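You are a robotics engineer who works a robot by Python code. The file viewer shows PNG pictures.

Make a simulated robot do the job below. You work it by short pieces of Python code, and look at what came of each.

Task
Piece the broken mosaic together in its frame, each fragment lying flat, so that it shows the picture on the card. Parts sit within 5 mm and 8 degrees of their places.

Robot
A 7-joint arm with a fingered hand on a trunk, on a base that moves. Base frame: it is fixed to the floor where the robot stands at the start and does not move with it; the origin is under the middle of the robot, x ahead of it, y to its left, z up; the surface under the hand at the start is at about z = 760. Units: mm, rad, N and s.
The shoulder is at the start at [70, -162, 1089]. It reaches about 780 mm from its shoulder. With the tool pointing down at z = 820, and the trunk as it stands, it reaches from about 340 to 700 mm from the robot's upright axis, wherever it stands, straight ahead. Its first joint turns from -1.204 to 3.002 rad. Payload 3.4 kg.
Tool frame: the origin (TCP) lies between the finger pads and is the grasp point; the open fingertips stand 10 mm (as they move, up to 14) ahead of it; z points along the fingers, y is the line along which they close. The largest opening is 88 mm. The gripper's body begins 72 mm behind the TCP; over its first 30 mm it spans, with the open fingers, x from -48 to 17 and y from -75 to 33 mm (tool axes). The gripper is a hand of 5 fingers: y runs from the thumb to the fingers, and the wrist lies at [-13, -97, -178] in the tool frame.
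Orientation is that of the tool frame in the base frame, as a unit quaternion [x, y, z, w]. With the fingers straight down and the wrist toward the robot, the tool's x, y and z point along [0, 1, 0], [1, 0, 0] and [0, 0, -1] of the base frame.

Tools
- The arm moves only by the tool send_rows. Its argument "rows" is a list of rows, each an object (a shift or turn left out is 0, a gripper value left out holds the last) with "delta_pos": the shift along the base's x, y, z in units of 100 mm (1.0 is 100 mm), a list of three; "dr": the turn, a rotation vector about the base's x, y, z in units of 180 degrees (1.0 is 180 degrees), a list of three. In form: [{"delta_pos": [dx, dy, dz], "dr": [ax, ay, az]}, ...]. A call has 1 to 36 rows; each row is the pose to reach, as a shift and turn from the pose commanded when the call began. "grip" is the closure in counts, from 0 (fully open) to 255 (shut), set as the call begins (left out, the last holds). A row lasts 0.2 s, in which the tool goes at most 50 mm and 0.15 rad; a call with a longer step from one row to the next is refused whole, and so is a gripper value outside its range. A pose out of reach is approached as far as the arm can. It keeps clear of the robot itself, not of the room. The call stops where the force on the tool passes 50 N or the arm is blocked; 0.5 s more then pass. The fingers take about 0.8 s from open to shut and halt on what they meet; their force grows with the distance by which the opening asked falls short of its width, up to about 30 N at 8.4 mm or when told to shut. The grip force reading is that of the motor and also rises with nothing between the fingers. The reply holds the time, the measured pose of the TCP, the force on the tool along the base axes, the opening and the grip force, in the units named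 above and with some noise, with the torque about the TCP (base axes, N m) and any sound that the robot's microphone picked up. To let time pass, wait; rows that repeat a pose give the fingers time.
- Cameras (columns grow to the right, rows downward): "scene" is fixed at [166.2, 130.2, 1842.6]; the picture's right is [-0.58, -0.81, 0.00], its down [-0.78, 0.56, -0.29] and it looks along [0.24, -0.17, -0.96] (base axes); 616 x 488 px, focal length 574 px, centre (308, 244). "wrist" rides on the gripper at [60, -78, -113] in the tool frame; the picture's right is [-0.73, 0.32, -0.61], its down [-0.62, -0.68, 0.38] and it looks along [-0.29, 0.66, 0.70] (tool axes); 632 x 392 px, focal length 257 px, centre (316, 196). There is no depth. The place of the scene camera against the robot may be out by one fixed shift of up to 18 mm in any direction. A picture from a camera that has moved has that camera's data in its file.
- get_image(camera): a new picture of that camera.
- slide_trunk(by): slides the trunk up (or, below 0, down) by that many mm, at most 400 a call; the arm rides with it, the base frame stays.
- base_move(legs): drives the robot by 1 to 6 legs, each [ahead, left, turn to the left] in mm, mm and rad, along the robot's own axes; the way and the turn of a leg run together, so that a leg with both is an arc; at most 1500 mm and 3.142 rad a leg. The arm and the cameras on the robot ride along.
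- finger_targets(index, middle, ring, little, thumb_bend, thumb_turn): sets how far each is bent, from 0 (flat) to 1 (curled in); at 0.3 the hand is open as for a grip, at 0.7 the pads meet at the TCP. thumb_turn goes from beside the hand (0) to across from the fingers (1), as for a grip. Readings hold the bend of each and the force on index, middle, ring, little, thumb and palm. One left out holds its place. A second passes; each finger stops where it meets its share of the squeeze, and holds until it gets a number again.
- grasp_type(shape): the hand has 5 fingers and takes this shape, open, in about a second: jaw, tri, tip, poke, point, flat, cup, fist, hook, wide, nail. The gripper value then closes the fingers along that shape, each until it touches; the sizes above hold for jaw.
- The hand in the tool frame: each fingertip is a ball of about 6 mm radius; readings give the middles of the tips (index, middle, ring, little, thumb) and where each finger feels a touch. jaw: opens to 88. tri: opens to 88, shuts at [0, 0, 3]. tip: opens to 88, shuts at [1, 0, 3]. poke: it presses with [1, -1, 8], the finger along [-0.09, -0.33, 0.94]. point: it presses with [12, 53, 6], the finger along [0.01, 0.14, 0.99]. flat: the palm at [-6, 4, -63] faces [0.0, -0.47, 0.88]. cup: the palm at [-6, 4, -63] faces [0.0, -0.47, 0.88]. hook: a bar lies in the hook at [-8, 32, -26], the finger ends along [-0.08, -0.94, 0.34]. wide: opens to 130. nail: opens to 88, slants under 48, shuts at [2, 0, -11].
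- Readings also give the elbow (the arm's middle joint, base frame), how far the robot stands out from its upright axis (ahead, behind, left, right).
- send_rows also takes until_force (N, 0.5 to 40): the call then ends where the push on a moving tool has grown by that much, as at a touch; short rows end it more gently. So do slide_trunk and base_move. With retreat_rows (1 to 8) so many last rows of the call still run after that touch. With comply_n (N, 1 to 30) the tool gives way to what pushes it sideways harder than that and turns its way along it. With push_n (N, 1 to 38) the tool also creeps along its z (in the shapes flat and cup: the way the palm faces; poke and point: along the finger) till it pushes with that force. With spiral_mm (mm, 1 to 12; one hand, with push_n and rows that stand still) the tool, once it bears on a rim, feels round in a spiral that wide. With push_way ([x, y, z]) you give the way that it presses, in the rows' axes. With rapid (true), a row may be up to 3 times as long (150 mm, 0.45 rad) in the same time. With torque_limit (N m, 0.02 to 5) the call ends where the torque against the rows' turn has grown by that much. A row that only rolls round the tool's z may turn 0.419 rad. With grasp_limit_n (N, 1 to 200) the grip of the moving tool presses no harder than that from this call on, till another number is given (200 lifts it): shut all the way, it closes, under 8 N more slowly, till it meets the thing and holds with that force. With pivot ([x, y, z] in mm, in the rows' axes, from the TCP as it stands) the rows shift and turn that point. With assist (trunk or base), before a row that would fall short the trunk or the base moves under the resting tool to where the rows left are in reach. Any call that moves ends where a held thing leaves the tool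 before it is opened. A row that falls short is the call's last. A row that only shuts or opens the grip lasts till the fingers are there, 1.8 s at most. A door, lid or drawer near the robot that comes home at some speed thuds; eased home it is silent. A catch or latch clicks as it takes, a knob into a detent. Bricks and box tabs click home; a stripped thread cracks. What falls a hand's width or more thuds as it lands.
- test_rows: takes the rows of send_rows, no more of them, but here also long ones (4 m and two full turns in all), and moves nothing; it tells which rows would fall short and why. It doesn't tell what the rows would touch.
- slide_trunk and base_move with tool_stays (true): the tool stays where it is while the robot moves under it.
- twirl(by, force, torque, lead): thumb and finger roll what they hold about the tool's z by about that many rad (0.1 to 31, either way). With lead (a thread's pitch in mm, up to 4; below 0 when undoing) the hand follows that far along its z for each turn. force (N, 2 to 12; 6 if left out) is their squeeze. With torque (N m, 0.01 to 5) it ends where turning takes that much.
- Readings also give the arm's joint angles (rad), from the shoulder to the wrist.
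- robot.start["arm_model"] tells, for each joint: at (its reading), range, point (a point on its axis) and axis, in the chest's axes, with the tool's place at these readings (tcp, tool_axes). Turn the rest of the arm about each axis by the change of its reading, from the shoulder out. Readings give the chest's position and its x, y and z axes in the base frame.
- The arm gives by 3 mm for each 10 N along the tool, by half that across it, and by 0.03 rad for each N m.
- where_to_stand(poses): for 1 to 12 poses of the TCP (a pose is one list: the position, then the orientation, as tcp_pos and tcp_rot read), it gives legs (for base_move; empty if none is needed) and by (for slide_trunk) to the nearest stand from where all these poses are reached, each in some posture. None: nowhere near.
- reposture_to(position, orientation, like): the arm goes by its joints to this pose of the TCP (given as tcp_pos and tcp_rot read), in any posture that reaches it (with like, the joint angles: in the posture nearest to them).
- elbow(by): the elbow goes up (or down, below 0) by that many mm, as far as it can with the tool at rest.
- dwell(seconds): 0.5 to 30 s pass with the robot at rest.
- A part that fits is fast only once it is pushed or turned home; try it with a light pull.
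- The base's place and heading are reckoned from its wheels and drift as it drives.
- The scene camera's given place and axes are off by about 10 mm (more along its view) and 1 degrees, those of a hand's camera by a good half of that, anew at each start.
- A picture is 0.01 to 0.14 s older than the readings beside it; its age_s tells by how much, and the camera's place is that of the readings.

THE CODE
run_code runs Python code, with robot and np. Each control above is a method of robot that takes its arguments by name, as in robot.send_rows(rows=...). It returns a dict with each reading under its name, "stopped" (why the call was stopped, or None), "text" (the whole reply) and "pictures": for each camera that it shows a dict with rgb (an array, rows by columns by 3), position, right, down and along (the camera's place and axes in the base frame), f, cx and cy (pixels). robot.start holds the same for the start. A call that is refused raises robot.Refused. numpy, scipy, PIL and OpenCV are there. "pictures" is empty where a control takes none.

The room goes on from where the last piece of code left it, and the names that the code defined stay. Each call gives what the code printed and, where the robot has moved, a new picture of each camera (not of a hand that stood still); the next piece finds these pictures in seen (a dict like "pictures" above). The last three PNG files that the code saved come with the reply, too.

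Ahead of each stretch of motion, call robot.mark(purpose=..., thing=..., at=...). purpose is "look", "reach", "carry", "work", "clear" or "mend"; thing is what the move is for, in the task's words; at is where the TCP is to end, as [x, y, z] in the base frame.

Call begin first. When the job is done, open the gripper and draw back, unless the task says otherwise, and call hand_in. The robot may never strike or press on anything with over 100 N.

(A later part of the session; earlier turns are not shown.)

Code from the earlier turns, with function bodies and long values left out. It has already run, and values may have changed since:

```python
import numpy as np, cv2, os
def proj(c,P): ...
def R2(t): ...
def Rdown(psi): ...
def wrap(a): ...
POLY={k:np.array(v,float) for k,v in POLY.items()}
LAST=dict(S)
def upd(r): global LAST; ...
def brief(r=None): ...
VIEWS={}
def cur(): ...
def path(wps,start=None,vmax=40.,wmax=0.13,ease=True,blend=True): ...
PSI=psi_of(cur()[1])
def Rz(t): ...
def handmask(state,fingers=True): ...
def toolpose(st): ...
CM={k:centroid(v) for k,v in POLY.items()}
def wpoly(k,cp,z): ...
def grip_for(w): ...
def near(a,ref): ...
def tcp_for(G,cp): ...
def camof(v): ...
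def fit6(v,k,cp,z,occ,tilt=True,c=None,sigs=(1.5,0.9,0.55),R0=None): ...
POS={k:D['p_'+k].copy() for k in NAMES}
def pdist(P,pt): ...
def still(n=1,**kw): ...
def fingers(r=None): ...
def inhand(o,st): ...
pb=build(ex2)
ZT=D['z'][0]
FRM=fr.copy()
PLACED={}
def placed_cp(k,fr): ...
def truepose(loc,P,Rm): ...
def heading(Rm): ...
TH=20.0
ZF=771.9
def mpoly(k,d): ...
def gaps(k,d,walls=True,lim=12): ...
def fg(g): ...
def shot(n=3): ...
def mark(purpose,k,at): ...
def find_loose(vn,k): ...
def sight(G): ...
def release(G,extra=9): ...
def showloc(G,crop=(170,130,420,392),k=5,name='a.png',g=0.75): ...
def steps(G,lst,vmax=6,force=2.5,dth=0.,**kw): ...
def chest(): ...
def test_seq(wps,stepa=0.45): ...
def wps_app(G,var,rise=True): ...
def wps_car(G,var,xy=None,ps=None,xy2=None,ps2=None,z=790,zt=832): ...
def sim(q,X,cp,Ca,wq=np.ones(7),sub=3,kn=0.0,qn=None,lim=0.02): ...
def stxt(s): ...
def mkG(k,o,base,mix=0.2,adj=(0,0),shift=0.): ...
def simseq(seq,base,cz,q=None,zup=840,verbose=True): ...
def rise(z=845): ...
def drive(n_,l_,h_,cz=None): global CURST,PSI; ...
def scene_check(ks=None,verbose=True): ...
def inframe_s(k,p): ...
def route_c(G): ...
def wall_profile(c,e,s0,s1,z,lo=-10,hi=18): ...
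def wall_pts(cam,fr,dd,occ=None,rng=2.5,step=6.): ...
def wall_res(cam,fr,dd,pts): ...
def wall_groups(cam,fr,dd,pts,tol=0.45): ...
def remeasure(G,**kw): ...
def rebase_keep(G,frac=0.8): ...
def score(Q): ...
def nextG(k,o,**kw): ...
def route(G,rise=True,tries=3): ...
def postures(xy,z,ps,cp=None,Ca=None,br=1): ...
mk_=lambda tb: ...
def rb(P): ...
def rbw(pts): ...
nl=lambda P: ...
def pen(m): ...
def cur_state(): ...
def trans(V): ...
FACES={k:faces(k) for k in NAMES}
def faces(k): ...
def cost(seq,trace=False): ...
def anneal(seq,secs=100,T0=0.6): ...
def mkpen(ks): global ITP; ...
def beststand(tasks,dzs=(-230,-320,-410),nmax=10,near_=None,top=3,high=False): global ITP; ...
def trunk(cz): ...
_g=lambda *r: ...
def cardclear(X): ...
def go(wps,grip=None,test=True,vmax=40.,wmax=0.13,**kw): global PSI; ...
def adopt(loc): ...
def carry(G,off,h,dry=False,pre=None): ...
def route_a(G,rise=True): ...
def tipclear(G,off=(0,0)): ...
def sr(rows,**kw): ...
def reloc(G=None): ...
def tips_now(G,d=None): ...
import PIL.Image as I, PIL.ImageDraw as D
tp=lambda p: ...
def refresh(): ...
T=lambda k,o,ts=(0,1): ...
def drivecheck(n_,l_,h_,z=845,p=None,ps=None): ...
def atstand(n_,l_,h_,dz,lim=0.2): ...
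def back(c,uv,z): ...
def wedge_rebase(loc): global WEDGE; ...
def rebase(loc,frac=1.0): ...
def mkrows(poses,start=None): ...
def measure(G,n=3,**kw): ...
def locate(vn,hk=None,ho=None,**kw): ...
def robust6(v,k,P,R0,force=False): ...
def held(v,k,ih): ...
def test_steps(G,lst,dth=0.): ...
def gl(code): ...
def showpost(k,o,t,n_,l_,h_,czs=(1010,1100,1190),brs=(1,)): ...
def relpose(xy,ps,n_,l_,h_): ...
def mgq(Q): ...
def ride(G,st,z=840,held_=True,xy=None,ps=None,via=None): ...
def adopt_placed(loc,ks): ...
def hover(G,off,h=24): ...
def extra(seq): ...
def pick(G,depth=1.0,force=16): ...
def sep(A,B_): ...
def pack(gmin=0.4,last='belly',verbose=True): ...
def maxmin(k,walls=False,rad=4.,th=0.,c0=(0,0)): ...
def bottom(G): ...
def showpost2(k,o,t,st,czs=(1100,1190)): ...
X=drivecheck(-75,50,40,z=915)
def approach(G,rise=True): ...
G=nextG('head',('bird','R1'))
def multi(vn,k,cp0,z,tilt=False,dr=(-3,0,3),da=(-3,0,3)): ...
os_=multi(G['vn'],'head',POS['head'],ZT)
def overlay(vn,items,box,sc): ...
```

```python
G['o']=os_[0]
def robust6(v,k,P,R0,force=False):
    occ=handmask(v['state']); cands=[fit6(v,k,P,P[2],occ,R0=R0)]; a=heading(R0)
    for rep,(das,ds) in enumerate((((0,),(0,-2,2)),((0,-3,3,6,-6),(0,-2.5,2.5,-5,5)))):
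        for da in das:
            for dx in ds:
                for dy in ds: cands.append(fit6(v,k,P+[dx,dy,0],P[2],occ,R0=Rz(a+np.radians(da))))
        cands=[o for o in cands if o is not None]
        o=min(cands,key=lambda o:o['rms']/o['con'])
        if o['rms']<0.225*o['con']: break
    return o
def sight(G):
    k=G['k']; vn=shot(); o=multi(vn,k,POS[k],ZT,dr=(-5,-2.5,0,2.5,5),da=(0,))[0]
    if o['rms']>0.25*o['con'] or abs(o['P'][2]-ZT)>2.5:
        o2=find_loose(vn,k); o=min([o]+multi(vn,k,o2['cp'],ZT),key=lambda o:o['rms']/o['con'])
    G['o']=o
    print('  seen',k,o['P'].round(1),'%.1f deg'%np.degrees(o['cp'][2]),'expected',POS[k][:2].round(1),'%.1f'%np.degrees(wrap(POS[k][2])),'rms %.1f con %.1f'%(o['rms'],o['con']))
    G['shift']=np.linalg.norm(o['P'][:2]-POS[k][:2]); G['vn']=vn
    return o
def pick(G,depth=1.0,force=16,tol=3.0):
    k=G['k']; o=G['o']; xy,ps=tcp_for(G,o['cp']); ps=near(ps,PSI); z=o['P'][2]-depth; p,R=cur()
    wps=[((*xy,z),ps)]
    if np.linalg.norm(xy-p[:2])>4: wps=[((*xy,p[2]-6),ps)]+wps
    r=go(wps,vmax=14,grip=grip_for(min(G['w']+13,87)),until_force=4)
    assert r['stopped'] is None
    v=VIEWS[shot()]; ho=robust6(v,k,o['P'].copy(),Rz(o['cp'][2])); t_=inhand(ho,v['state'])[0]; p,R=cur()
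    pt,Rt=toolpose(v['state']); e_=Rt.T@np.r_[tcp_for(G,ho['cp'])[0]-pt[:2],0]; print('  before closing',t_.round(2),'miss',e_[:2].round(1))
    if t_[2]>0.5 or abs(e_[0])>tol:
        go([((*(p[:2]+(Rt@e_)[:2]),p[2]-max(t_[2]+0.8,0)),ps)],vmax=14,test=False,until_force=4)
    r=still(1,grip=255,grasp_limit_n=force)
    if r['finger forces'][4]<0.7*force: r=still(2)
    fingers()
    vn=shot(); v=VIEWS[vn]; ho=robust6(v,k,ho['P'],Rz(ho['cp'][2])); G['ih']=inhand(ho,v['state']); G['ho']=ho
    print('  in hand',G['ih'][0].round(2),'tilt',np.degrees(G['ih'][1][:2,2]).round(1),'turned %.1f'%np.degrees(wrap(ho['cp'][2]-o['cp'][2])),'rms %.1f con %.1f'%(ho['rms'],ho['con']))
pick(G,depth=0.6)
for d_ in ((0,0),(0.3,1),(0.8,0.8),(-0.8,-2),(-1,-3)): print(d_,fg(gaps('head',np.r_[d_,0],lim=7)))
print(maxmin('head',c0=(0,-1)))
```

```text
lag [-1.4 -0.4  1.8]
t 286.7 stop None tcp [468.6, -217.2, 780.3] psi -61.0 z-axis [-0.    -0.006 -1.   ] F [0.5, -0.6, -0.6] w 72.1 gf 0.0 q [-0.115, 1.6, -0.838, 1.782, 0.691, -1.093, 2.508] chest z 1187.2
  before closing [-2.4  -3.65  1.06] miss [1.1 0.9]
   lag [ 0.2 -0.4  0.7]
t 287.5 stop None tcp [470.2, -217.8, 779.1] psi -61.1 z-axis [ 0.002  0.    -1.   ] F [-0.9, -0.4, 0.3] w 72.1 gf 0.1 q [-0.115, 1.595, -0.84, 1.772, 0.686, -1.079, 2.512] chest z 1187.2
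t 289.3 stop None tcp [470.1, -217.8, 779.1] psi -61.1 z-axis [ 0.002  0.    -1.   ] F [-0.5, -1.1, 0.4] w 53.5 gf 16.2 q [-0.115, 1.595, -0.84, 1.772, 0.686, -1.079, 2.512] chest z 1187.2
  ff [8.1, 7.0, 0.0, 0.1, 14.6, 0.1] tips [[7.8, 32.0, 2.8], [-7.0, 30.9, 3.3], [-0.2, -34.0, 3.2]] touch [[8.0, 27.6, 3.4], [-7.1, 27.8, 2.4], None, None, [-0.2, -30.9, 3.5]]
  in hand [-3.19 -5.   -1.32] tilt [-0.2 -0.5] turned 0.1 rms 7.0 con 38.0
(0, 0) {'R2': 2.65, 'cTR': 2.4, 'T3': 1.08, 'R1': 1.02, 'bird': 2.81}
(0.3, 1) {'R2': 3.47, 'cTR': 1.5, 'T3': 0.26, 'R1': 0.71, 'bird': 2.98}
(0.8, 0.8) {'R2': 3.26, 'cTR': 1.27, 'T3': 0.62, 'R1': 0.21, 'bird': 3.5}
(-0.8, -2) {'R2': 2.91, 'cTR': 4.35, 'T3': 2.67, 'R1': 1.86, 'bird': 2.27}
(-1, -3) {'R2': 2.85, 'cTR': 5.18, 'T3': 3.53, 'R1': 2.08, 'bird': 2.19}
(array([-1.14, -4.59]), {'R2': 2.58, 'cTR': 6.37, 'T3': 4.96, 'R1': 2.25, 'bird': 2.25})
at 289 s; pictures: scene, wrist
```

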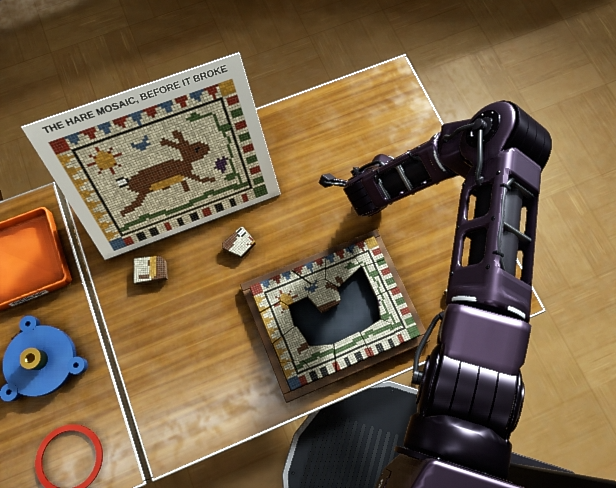

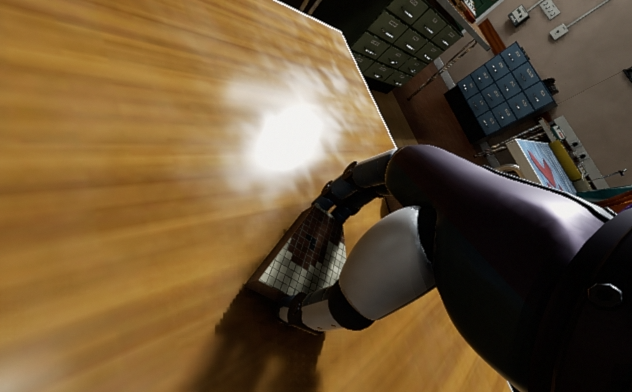

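```python
def relgaps(G,lim=5):
    k=G['k']; loc=G['loc']; t_=G['Rm'][:2,2]@R2(FRM[2]); d=G['d'].copy(); d[:2]-=min(TH,G['h'] if G['h']>0 else 0)*t_ if G['h']<20 else TH*t_
    A=mpoly(k,d); out={}
    for j,dj in PLACED.items():
        if j==k or np.linalg.norm(CM[j]-CM[k])>95: continue
        seen_=j in loc['obs']
        if seen_: dd=1.3*loc['pb'][j]; dj=dj+np.r_[R2(-FRM[2])@dd[:2],dd[2]]
        s=sep(A,mpoly(j,dj))
        if s<lim: out[j+('' if seen_ else '?')]=round(float(s),2)
    print('  at the neighbours top:',d[:2].round(2),out); return out
carry(G,(-1,-3),24); measure(G); relgaps(G); showloc(G,(0,0,520,392),2)
```

```text
carry by None card clearance 88
   lag [ 1.   0.5 -0.4]
t 294.0 stop None tcp [313.7, -60.9, 814.2] psi 74.1 z-axis [-0.    -0.002 -1.   ] F [-0.4, -0.2, -0.7] w 53.7 gf 16.3 q [-0.143, 1.834, -1.182, 2.204, -1.403, -0.337, 2.449] chest z 1187.6
  ff [7.9, 6.7, 0.0, 0.0, 14.6, 0.0] tips [[7.1, 30.8, 3.2], [-7.0, 30.9, 3.3], [-0.2, -34.0, 3.2]] touch [[8.2, 28.3, 3.0], [-6.5, 28.7, 3.5], None, None, [0.4, -31.2, 2.9]]
  loc e [-1.68 -0.28  0.03] [ 0.03  0.03 -0.26] sd [0.08 0.09 0.08] 0.03 cTR:0.6 L1:0.5 R1:0.8 L2:0.4 R2:0.2 cBL:0.6 B1:0.2 B2:0.6 B3:0.3 cBR:0.2
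  moved {'cTR': ([-0.3, -0.3], 0.1), 'L1': ([-0.4, 0.1], -0.0), 'R1': ([-0.4, -0.0], -0.1), 'L2': ([0.0, 0.0], -0.1), 'R2': ([0.3, -0.0], 0.1), 'cBL': ([0.0, 0.2], 0.1), 'B1': ([-0.1, 0.0], 0.1), 'B2': ([0.3, 0.0], 0.1), 'B3': ([0.4, -0.0], -0.0), 'cBR': ([0.2, -0.0], -0.3)}
  held head off -1.10 -4.03 mm -0.35 deg over bed 23.65 tilt [0.3 0.3] rms 9.8 sd [0.25 0.16 0.36]
  gaps {'R2': 2.81, 'cTR': 5.9, 'T3': 4.37, 'R1': 2.32, 'bird': 2.27} in hand [-2.87 -5.03 -1.31]
  at the neighbours top: [-1.21 -4.14] {'R2': 2.7, 'T3?': 4.43, 'R1': 2.45, 'bird?': 2.17}
Traceback (most recent call last):
  File "code177", line 11, in <module>
    carry(G,(-1,-3),24); measure(G); relgaps(G); showloc(G,(0,0,520,392),2)
                                                 ~~~~~~~^^^^^^^^^^^^^^^^^^^
  File "code44", line 58, in showloc
    save(overlay(gam(G['loc']['cam'],g),None,k,crop,ps),name)
         ~~~~~~~^^^^^^^^^^^^^^^^^^^^^^^^^^^^^^^^^^^^^^^
TypeError: overlay() takes 4 positional arguments but 5 were given
at 294 s; pictures: scene, wrist
```

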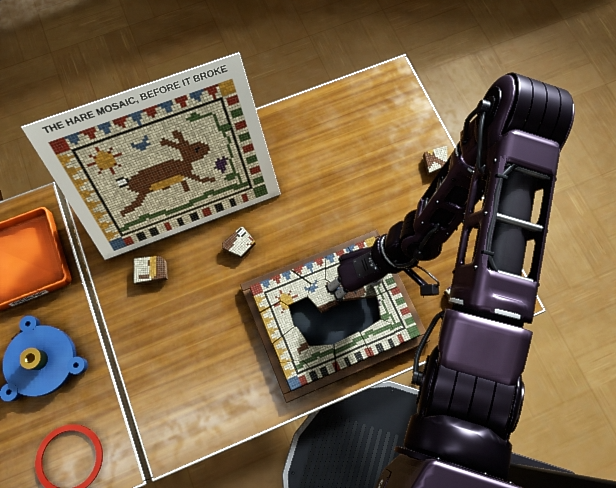

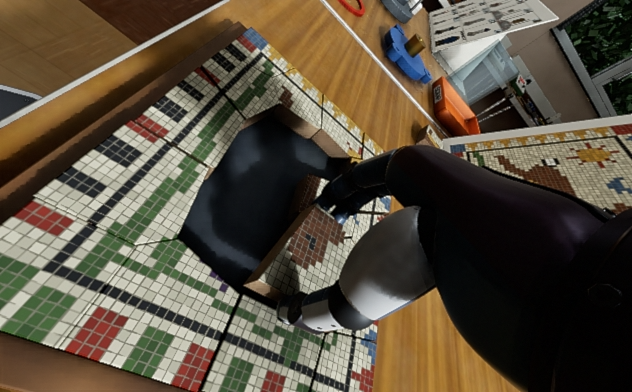

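```python
def showloc(G,box=(0,0,520,392),sc=2):
    from PIL import ImageDraw
    v=VIEWS[G['vn']]; c_=G['loc']['cam']; im=I.fromarray((255*(np.clip(v['rgb'],0,255)/255.)**0.75).astype(np.uint8)).crop(box); im=im.resize((im.width*sc,im.height*sc),I.BICUBIC); d_=ImageDraw.Draw(im)
    def dr_(W_,col):
        if ((W_-c_['position'])@c_['along']).min()>10: d_.polygon([tuple(u) for u in (proj(c_,W_)+0.5-np.array(box[:2]))*sc],outline=col)
    for j in PLACED:
        if j!=G['k']: dr_(wpoly(j,placed_cp(j,FRM),ZF+TH),'yellow')
    k=G['k']; L_=np.c_[POLY[k]-CM[k],np.zeros(len(POLY[k]))]; dr_(L_@G['Rm'].T+G['P'],'magenta'); dr_((L_-[0,0,TH])@G['Rm'].T+G['P'],'lime')
    im.save('a.png')
steps(G,[((-1.0,-3.6),15),((0.0,0.0),12.3)],vmax=4,force=2.); measure(G); relgaps(G); showloc(G)
```

```text
lag [ 0.4  0.5 -0.6]
t 295.8 stop None tcp [317.8, -62.2, 802.2] psi 74.6 z-axis [-0.002  0.002 -1.   ] F [-0.6, 0.0, 0.0] w 53.7 gf 16.2 q [-0.14, 1.791, -1.175, 2.157, -1.443, -0.316, 2.475] chest z 1187.6
  loc e [-1.92  0.21 -0.25] [-0.13 -0.05 -0.25] sd [0.08 0.08 0.07] 0.03 cTL:0.8 cTR:0.7 L1:0.5 R1:0.5 L2:0.5 R2:0.3 cBL:0.5 B1:0.3 B2:0.4 B3:0.3 cBR:0.2
  moved {'cTL': ([-0.2, 0.1], 0.0), 'cTR': ([-0.4, -0.3], 0.1), 'L1': ([-0.4, 0.1], -0.1), 'R1': ([-0.4, 0.0], -0.2), 'L2': ([0.1, -0.0], -0.2), 'R2': ([0.3, 0.0], 0.0), 'cBL': ([0.1, 0.2], 0.1), 'B1': ([-0.1, -0.1], 0.1), 'B2': ([0.3, -0.0], 0.1), 'B3': ([0.4, -0.0], -0.1), 'cBR': ([0.2, 0.0], -0.3)}
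  held head off -1.00 -0.06 mm 0.13 deg over bed 11.37 tilt [0.4 0.3] rms 10.3 sd [0.25 0.16 0.36]
  gaps {'R2': 3.56, 'cTR': 3.19, 'T3': 0.71, 'R1': 1.96, 'bird': 1.8} in hand [-2.85 -5.05 -1.32]
  at the neighbours top: [-1.08 -0.13] {'R2': 3.39, 'cTR': 3.34, 'T3?': 0.74, 'R1': 1.98, 'bird?': 1.73}
at 296 s; pictures: scene, wrist, a.png
```

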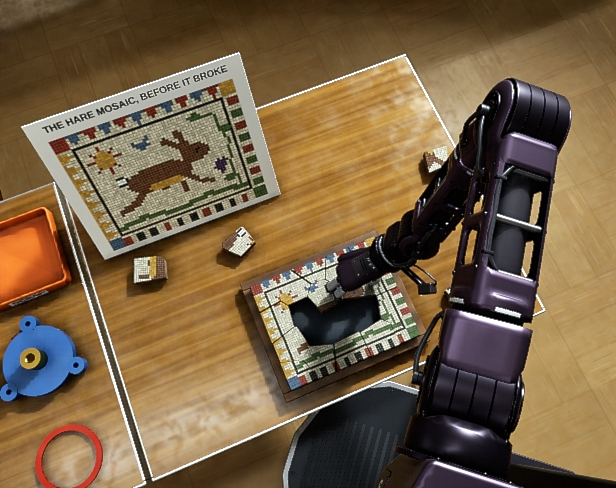

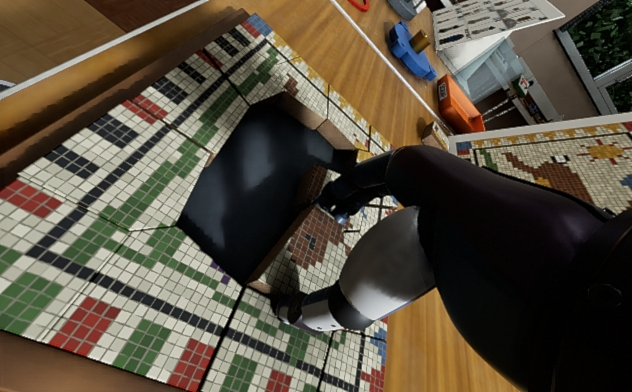

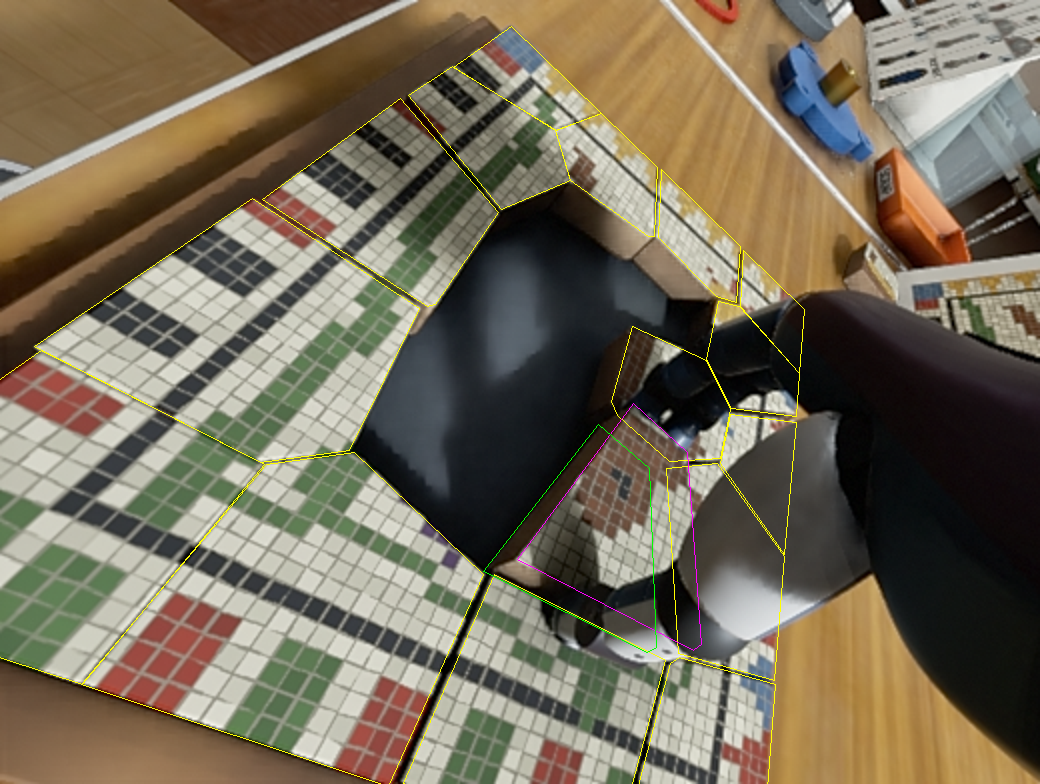

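```python
steps(G,[((0.5,0.7),11.9)],vmax=4,force=2.); measure(G); g=relgaps(G)
if min(g.values())>-0.4 and 10.3<G['h']<14: release(G,extra=8); showloc(G)
```

```text
lag [-0.5  1.6 -0.5]
t 296.2 stop None tcp [317.8, -62.2, 802.2] psi 74.5 z-axis [-0.002  0.    -1.   ] F [-0.6, 1.2, -0.5] w 53.7 gf 15.4 q [-0.14, 1.791, -1.175, 2.157, -1.443, -0.316, 2.475] chest z 1187.6
  loc e [-1.92  0.17 -0.22] [-0.03 -0.05 -0.14] sd [0.08 0.08 0.07] 0.03 cTL:0.7 cTR:0.6 L1:0.5 R1:0.5 L2:0.4 R2:0.2 cBL:0.6 B1:0.3 B2:0.5 B3:0.3 cBR:0.2
  moved {'cTL': ([-0.2, 0.1], 0.0), 'cTR': ([-0.4, -0.3], 0.1), 'L1': ([-0.4, 0.1], -0.1), 'R1': ([-0.3, -0.0], -0.2), 'L2': ([0.1, -0.0], -0.2), 'R2': ([0.3, 0.0], 0.0), 'cBL': ([0.1, 0.2], 0.1), 'B1': ([-0.1, -0.1], 0.1), 'B2': ([0.3, 0.0], 0.1), 'B3': ([0.4, -0.0], -0.1), 'cBR': ([0.2, -0.0], -0.3)}
  held head off -0.97 -0.04 mm 0.14 deg over bed 11.39 tilt [0.4 0.3] rms 9.7 sd [0.24 0.16 0.35]
  gaps {'R2': 3.53, 'cTR': 3.15, 'T3': 0.7, 'R1': 1.93, 'bird': 1.83} in hand [-2.86 -5.04 -1.3 ]
  at the neighbours top: [-1.05 -0.11] {'R2': 3.38, 'cTR': 3.33, 'T3?': 0.73, 'R1': 1.98, 'bird?': 1.76}
t 297.6 stop None tcp [317.0, -62.5, 802.4] psi 74.5 z-axis [ 0.  0. -1.] F [-0.1, -0.2, 1.1] w 69.9 gf 0.1 q [-0.14, 1.791, -1.176, 2.155, -1.45, -0.318, 2.48] chest z 1187.6
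  ff [0.0, 0.2, 0.1, 0.1, 0.0, 0.1] tips [[8.0, 38.6, 4.3], [-6.2, 41.8, 3.3], [-0.1, -41.0, 3.1]] touch None
  loc e [-1.   -0.16 -0.4 ] [-0.    0.02 -0.15] sd [0.07 0.08 0.07] 0.03 cTL:0.7 cTR:0.8 L1:0.5 bird:0.4 R1:0.6 L2:0.5 R2:0.2 cBL:0.7 B1:0.1 B2:0.5 B3:0.3 cBR:0.2
  moved {'cTL': ([-0.2, 0.2], -0.0), 'cTR': ([-0.3, -0.3], 0.1), 'L1': ([-0.4, 0.1], -0.1), 'bird': ([-0.1, -0.1], 0.0), 'R1': ([-0.3, -0.0], -0.2), 'L2': ([0.1, -0.0], -0.2), 'R2': ([0.3, -0.0], 0.0), 'cBL': ([0.1, 0.2], 0.1), 'B1': ([-0.1, -0.0], 0.1), 'B2': ([0.3, 0.0], 0.1), 'B3': ([0.4, -0.0], -0.1), 'cBR': ([0.2, -0.0], -0.3)}
  held head off -0.36 -3.65 mm -1.00 deg over bed 0.15 tilt [-0.1 -0.1] rms 9.6 sd [0.15 0.09 0.23]
  gaps {'R2': 2.45, 'cTR': 5.02, 'T3': 4.02, 'R1': 1.25, 'bird': 2.84}
at 298 s; pictures: scene, wrist, a.png
```

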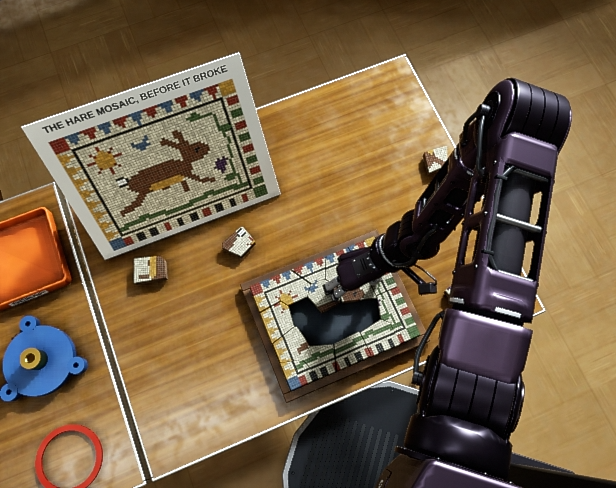

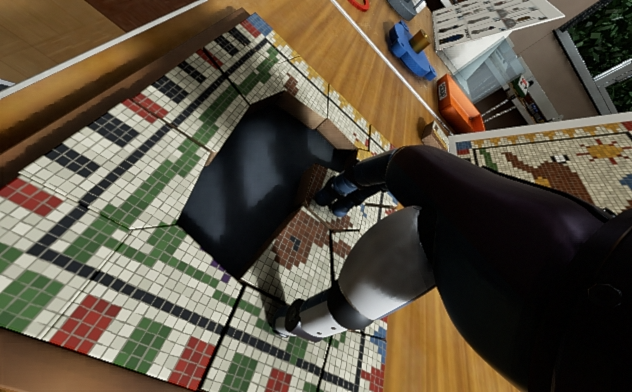

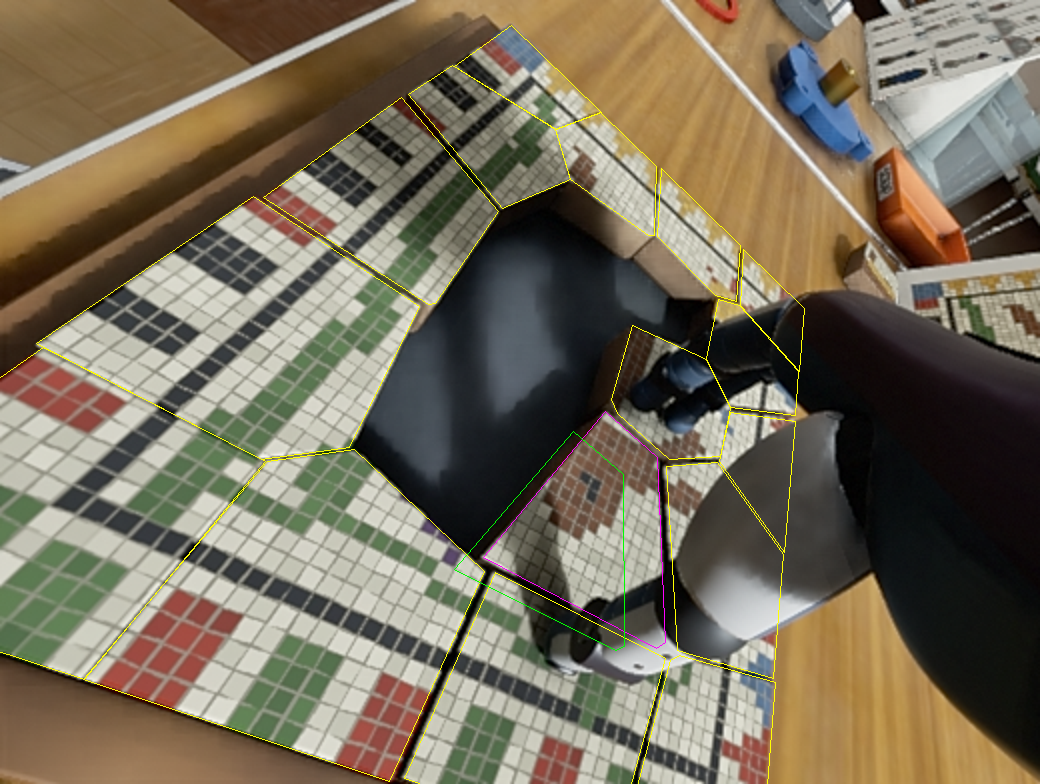

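```python
def m2b(m): return FRM[:2]+R2(FRM[2])@np.asarray(m)
F_={f[4]:f for f in FACES['head']}['paw']; n_=F_[1]; c_=CM['head']+PLACED['head'][:2]
foot=c_+n_*(F_[2]-n_@CM['head']); print(n_,c_,foot, np.degrees(np.arctan2(n_[1],n_[0])+FRM[2]))
print(m2b(c_), G['P'])
```

```text
[-0.24513057 -0.96949007] [55.15405915 21.05789535] [49.8617862   0.12698487] -204.6999740097597
[313.61254454 -67.59526035] [313.61254454 -67.59526035 792.0482324 ]
at 298 s; pictures: none, as the robot has not moved
```

```python
def tcp_for_tip(m,ps,tip,ztip,e):
    Rt=Rdown(ps); return np.r_[m2b(m),ztip]-Rt@np.asarray(tip,float)-e
ps_n=near(np.arctan2(n_[1],n_[0])+FRM[2]-np.pi/2,PSI); e_=G['loc']['e'][:3].copy(); tip=(-7,8,3)
A_=tcp_for_tip(foot+11*n_,ps_n,tip,786,e_); B_=tcp_for_tip(foot+1.3*n_,ps_n,tip,786,e_); print(A_,B_,np.degrees(ps_n))
p,R=cur()
print(test_seq([((p[0],p[1],812),PSI),((*A_[:2],812),ps_n),(A_,ps_n),(B_,ps_n)])[:60])
mark('mend','head',B_)
go([((p[0],p[1],812),PSI)],vmax=20,test=False)
go([((*A_[:2],812),ps_n),(A_,ps_n)],vmax=9,test=False,grip=grip_for(4),until_force=3); fingers()
def tipspos(loc):
    p,R=cur(); out={}
    for nm,i in (('index',0),('middle',1),('thumb',4)):
        P_=truepose(loc,p+R@np.array(LAST['fingertips'][i]),R)[0]; m_=R2(-FRM[2])@(P_[:2]-FRM[:2])
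        out[nm]=(m_.round(1).tolist(),round(float(P_[2]-ZF),1),min((round(float(pdist(mpoly(j,dj),m_))-6,1),j) for j,dj in PLACED.items()))
    print(out); return out
def survey(ks=(),verbose=True):
    vn=shot(3); loc=locate(vn,free=tuple(ks),verbose=verbose); adopt_placed(loc,ks); return vn,loc
vn,loc=survey(['head']); tp_=tipspos(loc)
```

```text
[275.29958368 -58.15794423 789.39904121] [284.11211484 -62.21125085 789.39904121] 65.30002599024029
every row is in reach
fingertips at the last pose, as now be
   lag [-0.6 -0.1  0.7]
t 298.5 stop None tcp [316.4, -62.6, 812.7] psi 74.5 z-axis [ 0.  0. -1.] F [0.3, -0.2, 0.6] w 68.5 gf 0.0 q [-0.134, 1.827, -1.182, 2.183, -1.459, -0.323, 2.501] chest z 1187.6
   lag [ 1.5 -1.1 -0.9]
t 301.6 stop None tcp [276.8, -59.3, 788.5] psi 65.3 z-axis [-0.003 -0.003 -1.   ] F [-0.2, 0.2, -0.1] w 6.4 gf 0.0 q [-0.218, 1.716, -1.236, 2.265, -1.065, -0.55, 2.114] chest z 1187.7
  ff [0.0, 0.0, 0.1, 0.0, 0.0, 0.0] tips [[7.3, 8.5, 3.3], [-6.8, 8.4, 2.3], [-0.5, -9.4, 1.9]] touch None
  loc e [-1.85  0.19 -0.01] [ 0.02 -0.09 -0.18] sd [0.08 0.08 0.06] 0.04 cTR:0.7 L1:0.9 R1:0.5 L2:0.2 R2:0.2 cBL:0.4 B1:0.6 B2:0.4 B3:0.2 cBR:0.2
  moved {'cTR': ([-0.3, -0.3], 0.1), 'L1': ([-0.3, 0.1], -0.1), 'R1': ([-0.3, -0.0], -0.2), 'L2': ([-0.0, 0.0], -0.2), 'R2': ([0.3, -0.0], 0.1), 'cBL': ([-0.1, 0.1], 0.1), 'B1': ([-0.1, 0.1], 0.2), 'B2': ([0.3, 0.0], 0.0), 'B3': ([0.3, -0.0], -0.0), 'cBR': ([0.1, -0.0], -0.3)}
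{'index': ([43.8, -23.5], 13.3, (18.3, 'head')), 'middle': ([47.4, -9.8], 14.3, (4.2, 'head')), 'thumb': ([63.1, -20.4], 14.7, (9.9, 'R2'))}
at 302 s; pictures: scene, wrist
```

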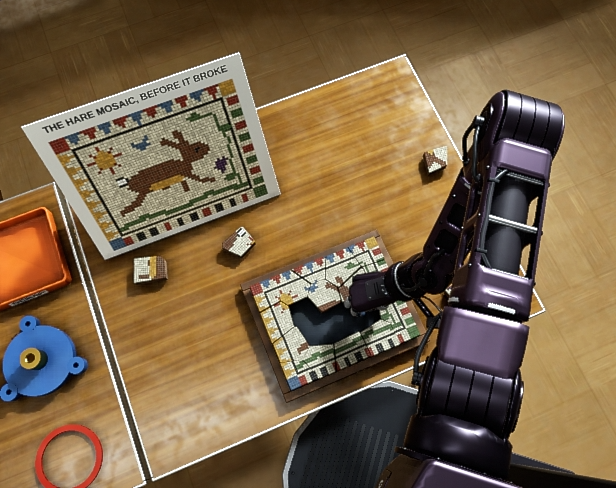

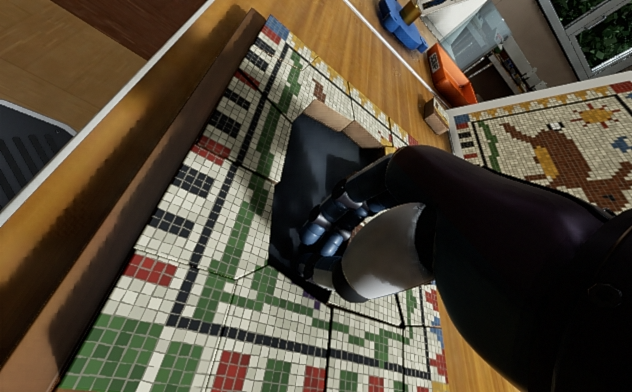

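```python
p,R=cur(); u=-R2(FRM[2])@n_
rows=[{'delta_pos':[*(u*s/100),0.]} for s in (2.5,5,7,9.0)]
r=upd(robot.send_rows(rows=rows,until_force=4)); brief(); fingers()
vn,loc=survey([],False); tp_=tipspos(loc)
```

```text
lag [ 0.2 -1.1  0.8]
t 302.9 stop None tcp [285.2, -64.2, 789.3] psi 65.3 z-axis [-0.003 -0.003 -1.   ] F [-0.8, 0.3, -0.1] w 5.6 gf 0.0 q [-0.208, 1.724, -1.234, 2.239, -1.101, -0.524, 2.168] chest z 1187.7
  ff [0.1, 0.9, 0.0, 0.1, 0.0, 0.0] tips [[7.3, 8.5, 3.3], [-6.8, 8.4, 2.3], [-0.5, -9.4, 1.9]] touch [None, [-13.2, 20.3, -3.8], None, None, None]
{'index': ([46.1, -14.5], 12.5, (9.1, 'head')), 'middle': ([49.7, -0.9], 13.5, (-5.0, 'head')), 'thumb': ([65.4, -11.4], 14.0, (1.1, 'head'))}
at 303 s; pictures: scene, wrist
```

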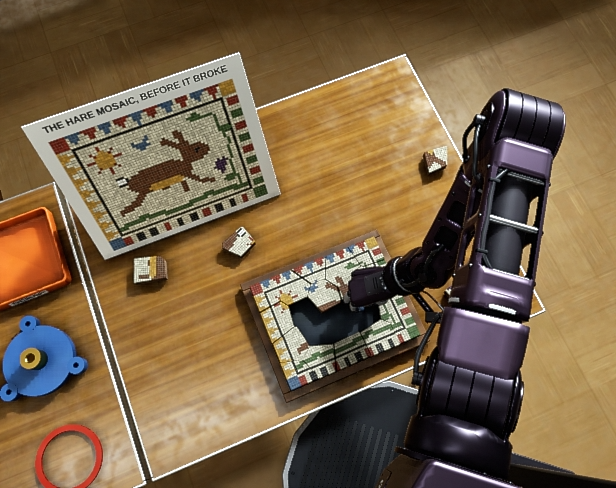

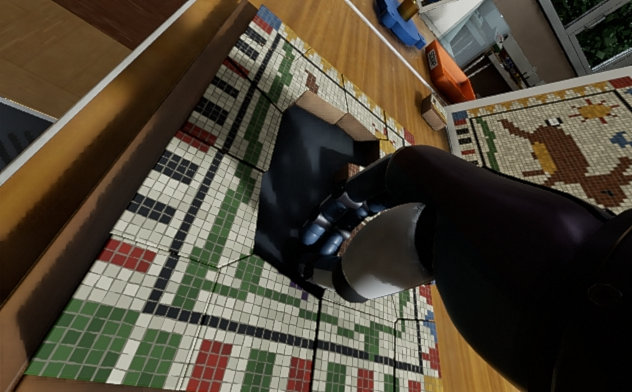

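```python
PLACED['head']=np.array([0.6,1.2,0.])
cp,Ca=chest(); p,R=cur()
for k,o in (('paw',('belly','R2')),('tail',('haunch','T1'))):
    for adj in (0,1,-1):
        G_=mkG(k,o,LAST['robot x, y, heading'],adj=(adj,0))
        if abs(G_['ps']-PSI)>4.2: continue
        w=wps_app(G_,None,True)+[((*G_['xy'],778),G_['ps'])]
        Qs,wr=sim(LAST['joint angles'],path(w,wmax=0.145,vmax=45),cp,Ca)
        print(k,adj,round(np.degrees(G_['ps'])),round(np.degrees(G_['ps2'])),round(wr,3),Qs[-1].round(2),'card %.0f'%cardclear(path(w)))
        print('   ',test_seq(w)[:200].split('\n')[0]); print('   ',test_seq(w+wps_car(G_,None,z=803))[:200].split('\n')[0])
```

```text
paw 0 -158 82 0.086 [ 0.61  1.68 -2.22  2.49 -0.48 -1.33  2.62] card 207
    would fall short: row 4, 5, 6, 7, 8, 9, 10, 11, 12 (row 4: joint 4 at its end (1 is at the shoulder); short by 21.0 mm and 0.471 rad; another posture of the arm reaches the last pose; with assist the 
    would fall short: row 4, 5, 6, 7, 8, 9, 10, 11, 12, 13, 14, 15, 16, 17, 18, 19, 20, 21 (row 4: joint 4 at its end (1 is at the shoulder); short by 21.0 mm and 0.471 rad; another posture of the arm rea
paw 1 202 82 0.089 [-1.11  2.24 -0.83  2.26 -2.83 -0.06  2.03] card 207
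    every row is in reach
    every row is in reach
tail 0 10 167 0.002 [ 0.14  1.   -0.51  1.78  0.35 -1.09  1.16] card 18
    every row is in reach
    every row is in reach
at 303 s; pictures: scene, wrist
```

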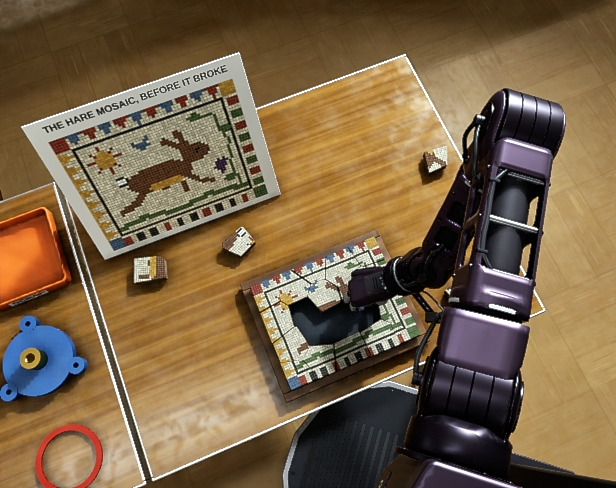

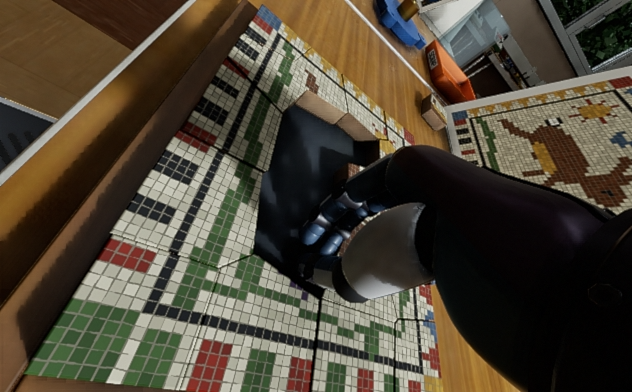

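```python
G=nextG('paw',('belly','R2'),adj=(1,0))
p,R=cur(); q_=p[:2]-3*u
mark('clear','head',(*q_,826)); go([((*q_,p[2]+4),PSI),((*q_,826),PSI)],vmax=25,test=False)
if route_a(G,False): approach(G,False); print(LAST['elbow']); print(carry(G,(0,0),24,dry=True))
out=scene_check()
```

```text
paw ('belly', 'R2') w 57.1 off 0.0 mg 13.4 pick [ 197. -231.] 202 place [273. -53.] 82 clear [(217.1, 'haunch'), (360.2, 'tail')]
   lag [-0.5  1.8 -0.8]
t 304.0 stop None tcp [282.0, -61.1, 825.2] psi 65.3 z-axis [ 0.003  0.005 -1.   ] F [0.3, 0.4, 0.4] w 5.4 gf 0.0 q [-0.244, 1.854, -1.225, 2.353, -1.14, -0.578, 2.231] chest z 1189.8
  approach by None card clearance 224
   lag [ 1.8 -0.6  0.4]
t 311.0 stop None tcp [199.3, -232.1, 806.4] psi -158.4 z-axis [ 0.002  0.003 -1.   ] F [-0.2, -0.5, 0.1] w 68.3 gf 0.1 q [-0.086, 1.827, -1.346, 2.166, -1.621, 0.721, 0.565] chest z 1189.4
  seen paw [ 198.  -231.   779.9] 19.2 deg expected [ 195.6 -232.2] 19.2 rms 8.6 con 51.1
[297.2, -252.0, 1240.7]
  carry by None card clearance 218
True
Traceback (most recent call last):
  File "code184", line 5, in <module>
    out=scene_check()
  File "code57", line 3, in scene_check
    s_=grab('scene',4); s_['state']=dict(LAST); VIEWS['cur_s']=s_; c=scam(D,'cur_s'); out={}
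                                                                     ~~~~^^^^^^^^^^^
  File "code18", line 50, in scam
    m=d['scene']; R0=Rot.from_matrix(camR(sc0)).as_matrix(); return mkcam(sc0['position']+m[:3],R0@rv(m[3:]).T,VIEWS[vn])
      ~^^^^^^^^^
TypeError: 'module' object is not subscriptable
at 311 s; pictures: scene, wrist
```

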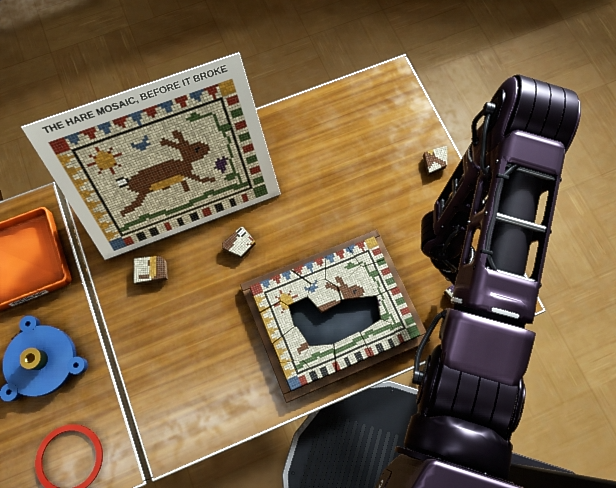

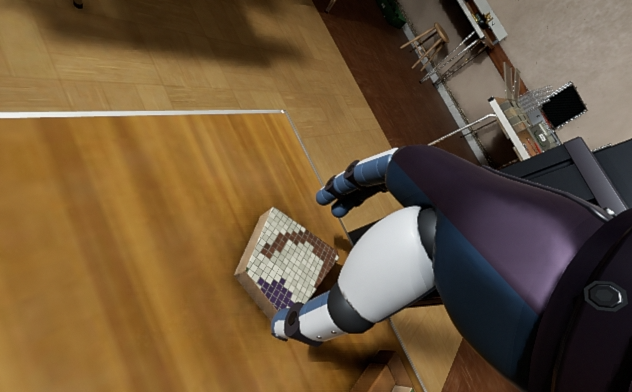

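```python
D={'scene':np.array(pb['scene'])}
out=scene_check(verbose=False)
def scene_table(out):
    ks=[k for k in PLACED if out.get(k) is not None]; ds=np.array([inframe_s(k,out[k]) for k in ks]); ws=np.array([PLACED[k] for k in ks])
    # take out a small similarity between the two estimates
    A_=np.vstack([np.c_[np.ones(len(ks)),np.zeros(len(ks)),[CM[k][0] for k in ks],[-CM[k][1] for k in ks]],np.c_[np.zeros(len(ks)),np.ones(len(ks)),[CM[k][1] for k in ks],[CM[k][0] for k in ks]]]); b_=np.r_[(ds-ws)[:,0],(ds-ws)[:,1]]
    w_=np.ones(len(b_))
    for it in range(5): x_=np.linalg.lstsq(A_*w_[:,None],b_*w_,rcond=None)[0]; w_=1/np.hypot(1,(A_@x_-b_)/0.4)
    print('shift',x_[:2].round(2),'scale %.4f turn %.2f'%(x_[2],np.degrees(x_[3]))); cor=(A_@x_).reshape(2,-1).T; res={}
    for i,k in enumerate(ks):
        res[k]=np.r_[ds[i,:2]-cor[i],ds[i,2]-x_[3]]
        print('%-6s scene %5.1f %5.1f %5.1f | aligned %5.1f %5.1f | wrist %5.1f %5.1f %5.1f'%(k,*ds[i,:2],np.degrees(ds[i,2]),*res[k][:2],*ws[i,:2],np.degrees(ws[i,2])))
    print('not seen',[k for k in PLACED if k not in ks]); return res
res=scene_table(out)
```

```text
shift [ 0.07 -0.75] scale -0.0019 turn 0.16
cBL    scene  -0.5  -1.4   0.8 | aligned  -0.9  -0.5 | wrist  -0.5  -0.5   0.4
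cBR    scene   1.2  -0.6   0.1 | aligned   1.1  -0.3 | wrist   1.1  -0.6   0.2
T2     scene   0.9   0.5   0.1 | aligned   1.0   1.4 | wrist   0.9   1.4  -0.7
L2     scene  -0.0  -2.3   0.3 | aligned  -0.4  -1.4 | wrist  -0.3  -1.5   0.4
cTL    scene  -1.3   0.1   0.2 | aligned  -1.4   1.3 | wrist  -1.1   1.6   0.0
T1     scene  -2.0   0.3   0.5 | aligned  -2.0   1.3 | wrist  -1.4   1.3   0.4
R2     scene   1.0  -1.2   0.1 | aligned   1.1  -0.8 | wrist   1.1  -1.4  -0.2
cTR    scene   0.8   0.6   0.1 | aligned   1.2   1.3 | wrist   0.8   1.4  -0.1
B3     scene   2.0  -1.8   0.1 | aligned   1.8  -1.3 | wrist   1.9  -1.9   0.0
B2     scene   1.2  -1.3   1.3 | aligned   0.9  -0.7 | wrist   1.0  -1.1   1.0
T3     scene   0.8  -0.5  -0.0 | aligned   1.0   0.3 | wrist   0.8   0.5  -0.1
L1     scene  -1.4  -1.8  -0.1 | aligned  -1.6  -0.7 | wrist  -1.6  -0.3  -0.2
R1     scene   0.1  -0.2  -0.4 | aligned   0.3   0.3 | wrist   0.3   0.3  -0.3
bird   scene  -1.7   0.9  -0.2 | aligned  -1.7   1.7 | wrist  -1.7   1.8  -0.4
B1     scene  -0.6  -1.8  -0.1 | aligned  -1.0  -1.0 | wrist  -1.0  -1.0  -0.5
head   scene   0.8   0.2  -0.4 | aligned   0.9   0.9 | wrist   0.6   1.2   0.0
not seen []
at 311 s; pictures: none, as the robot has not moved
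```

```python
for k,d_ in res.items():
    w_=1.0 if k=='head' else 0.6
    PLACED[k]=(1-w_)*PLACED[k]+w_*d_
TG=pack()
for d_ in (TG['paw'],(0,0),(-2,0),(-3,-0.5),(-4,-1)): print(d_,fg(gaps('paw',np.r_[d_,0],lim=7)))
print(maxmin('paw',c0=(-2,0)))
pick(G,depth=0.8)
```

```text
room for belly 1.98 {'tail': [-1.0, 0.8], 'haunch': [-0.6, -0.0], 'belly': [0.5, 0.8], 'paw': [1.6, 0.2]}
[1.61585884 0.19182176] {'R2': 0.67, 'B3': 2.64, 'B2': 1.91, 'R1': 0.77, 'bird': 4.4, 'head': 1.12}
(0, 0) {'R2': 2.19, 'B3': 2.73, 'B2': 0.85, 'R1': 1.35, 'bird': 3.34, 'head': 1.71}
(-2, 0) {'R2': 4.12, 'B3': 3.07, 'B2': -0.24, 'R1': 3.0, 'bird': 1.88, 'head': 2.21}
(-3, -0.5) {'R2': 4.96, 'B3': 2.75, 'B2': -0.77, 'R1': 4.0, 'bird': 1.49, 'head': 2.95}
(-4, -1) {'R2': 5.8, 'B3': 2.43, 'B2': -1.21, 'R1': 5.01, 'bird': 1.1, 'head': 3.69}
(array([-0.22,  0.57]), {'R2': 2.55, 'B3': 3.33, 'B2': 1.21, 'R1': 1.21, 'bird': 2.79, 'head': 1.21})
   lag [-1.8  0.9 -0.6]
t 312.6 stop None tcp [198.0, -229.4, 778.5] psi -157.8 z-axis [ 0.001  0.004 -1.   ] F [0.1, -0.6, 0.4] w 68.3 gf 0.0 q [-0.091, 1.733, -1.335, 2.098, -1.665, 0.74, 0.595] chest z 1189.4
  before closing [ 0.9   0.95 -0.82] miss [ 0.9 -1. ]
t 314.0 stop None tcp [198.1, -229.3, 778.7] psi -158.0 z-axis [ 0.001  0.004 -1.   ] F [0.5, 0.2, 0.4] w 54.3 gf 16.1 q [-0.091, 1.733, -1.335, 2.098, -1.665, 0.738, 0.595] chest z 1189.4
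t 314.6 stop None tcp [197.8, -229.5, 778.6] psi -158.0 z-axis [ 0.001  0.004 -1.   ] F [-0.4, -1.0, 0.1] w 51.4 gf 16.3 q [-0.091, 1.733, -1.335, 2.098, -1.665, 0.74, 0.595] chest z 1189.4
  ff [6.7, 8.1, 0.0, 0.0, 14.2, 0.0] tips [[7.2, 31.1, 3.8], [-7.4, 32.5, 3.1], [-0.3, -32.7, 2.8]] touch [[6.6, 28.0, 3.7], [-7.4, 29.2, 2.9], None, None, [-0.6, -29.3, 2.2]]
  in hand [ 0.23  2.05 -0.79] tilt [-0.3 -0.1] turned 0.7 rms 9.4 con 47.6
at 315 s; pictures: scene, wrist
```

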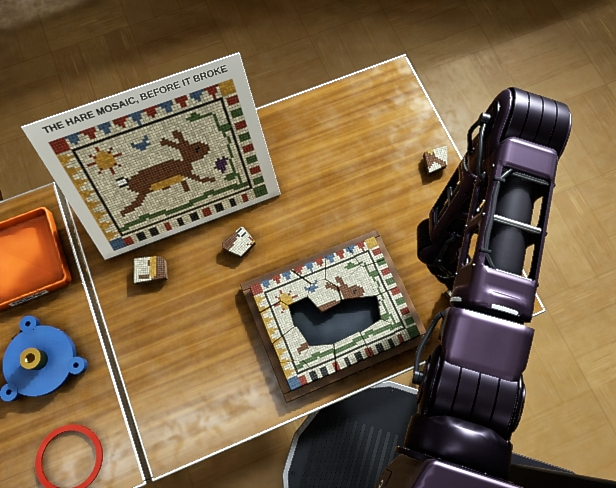

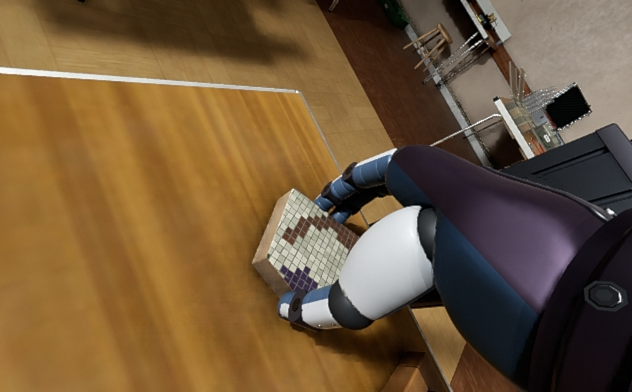

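```python
for th in (-1.5,-0.7,0,0.7,1.5): print(th,maxmin('paw',c0=(0,0.5),th=np.radians(th)))
carry(G,(-0.2,0.5),24); measure(G); relgaps(G); showloc(G)
```

```text
-1.5 (array([0.45, 0.11]), {'R2': 1.21, 'B3': 2.28, 'B2': 1.19, 'R1': 1.91, 'bird': 3.66, 'head': 1.19})
-0.7 (array([0.65, 0.2 ]), {'R2': 1.39, 'B3': 2.6, 'B2': 1.37, 'R1': 1.37, 'bird': 3.73, 'head': 1.51})
0 (array([ 0.93, -0.14]), {'R2': 1.25, 'B3': 2.43, 'B2': 1.25, 'R1': 1.26, 'bird': 4.12, 'head': 1.61})
0.7 (array([0.12, 0.23]), {'R2': 1.93, 'B3': 2.64, 'B2': 1.12, 'R1': 1.08, 'bird': 3.2, 'head': 1.09})
1.5 (array([ 0.44, -0.15]), {'R2': 1.28, 'B3': 1.86, 'B2': 0.97, 'R1': 0.99, 'bird': 3.63, 'head': 0.98})
  carry by None card clearance 218
   lag [-1.5  0.2  1. ]
t 318.6 stop None tcp [272.2, -52.8, 816.1] psi 81.5 z-axis [ 0.  0. -1.] F [0.1, -0.4, -2.2] w 48.9 gf 16.0 q [1.03, 1.864, -2.18, 2.292, 0.072, -0.061, 0.696] chest z 1190.2
  ff [7.1, 7.5, 0.0, 0.0, 14.1, 0.1] tips [[7.2, 31.1, 3.8], [-7.4, 32.5, 3.1], [0.2, -31.8, 1.8]] touch [[6.9, 27.8, 3.8], [-6.8, 29.2, 3.1], None, None, [-0.3, -28.8, 2.0]]
   no fit head (np.float32(20.6), 44.8)
  loc e [-1.32  0.39  0.21] [ 0.07  0.01 -0.17] sd [0.09 0.09 0.07] 0.04 T3:0.6 R1:1.2 L2:0.2 R2:0.1 cBL:0.7 B1:0.2 B2:0.5 B3:0.1 cBR:0.1
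  moved {'T3': ([-0.0, -0.0], -0.0), 'R1': ([-0.3, -0.0], -0.1), 'L2': ([-0.0, 0.0], -0.0), 'R2': ([0.1, 0.0], 0.0), 'cBL': ([-0.0, 0.1], -0.0), 'B1': ([-0.1, -0.0], 0.0), 'B2': ([0.1, -0.0], 0.0), 'B3': ([0.1, -0.1], 0.0), 'cBR': ([0.1, -0.0], -0.1)}
  held paw off -0.50 -2.24 mm 0.33 deg over bed 25.08 tilt [0.  0.1] rms 9.7 sd [0.09 0.1  0.15]
  gaps {'R2': 2.01, 'B3': 0.48, 'B2': -1.29, 'R1': 3.47, 'bird': 4.47, 'head': 3.83} in hand [ 0.13  2.26 -0.67]
  at the neighbours top: [-0.51 -2.26] {'R2': 1.96, 'B3': 0.29, 'B2': -1.44, 'R1': 3.18, 'bird?': 4.48, 'head?': 3.85}
at 319 s; pictures: scene, wrist, a.png
```

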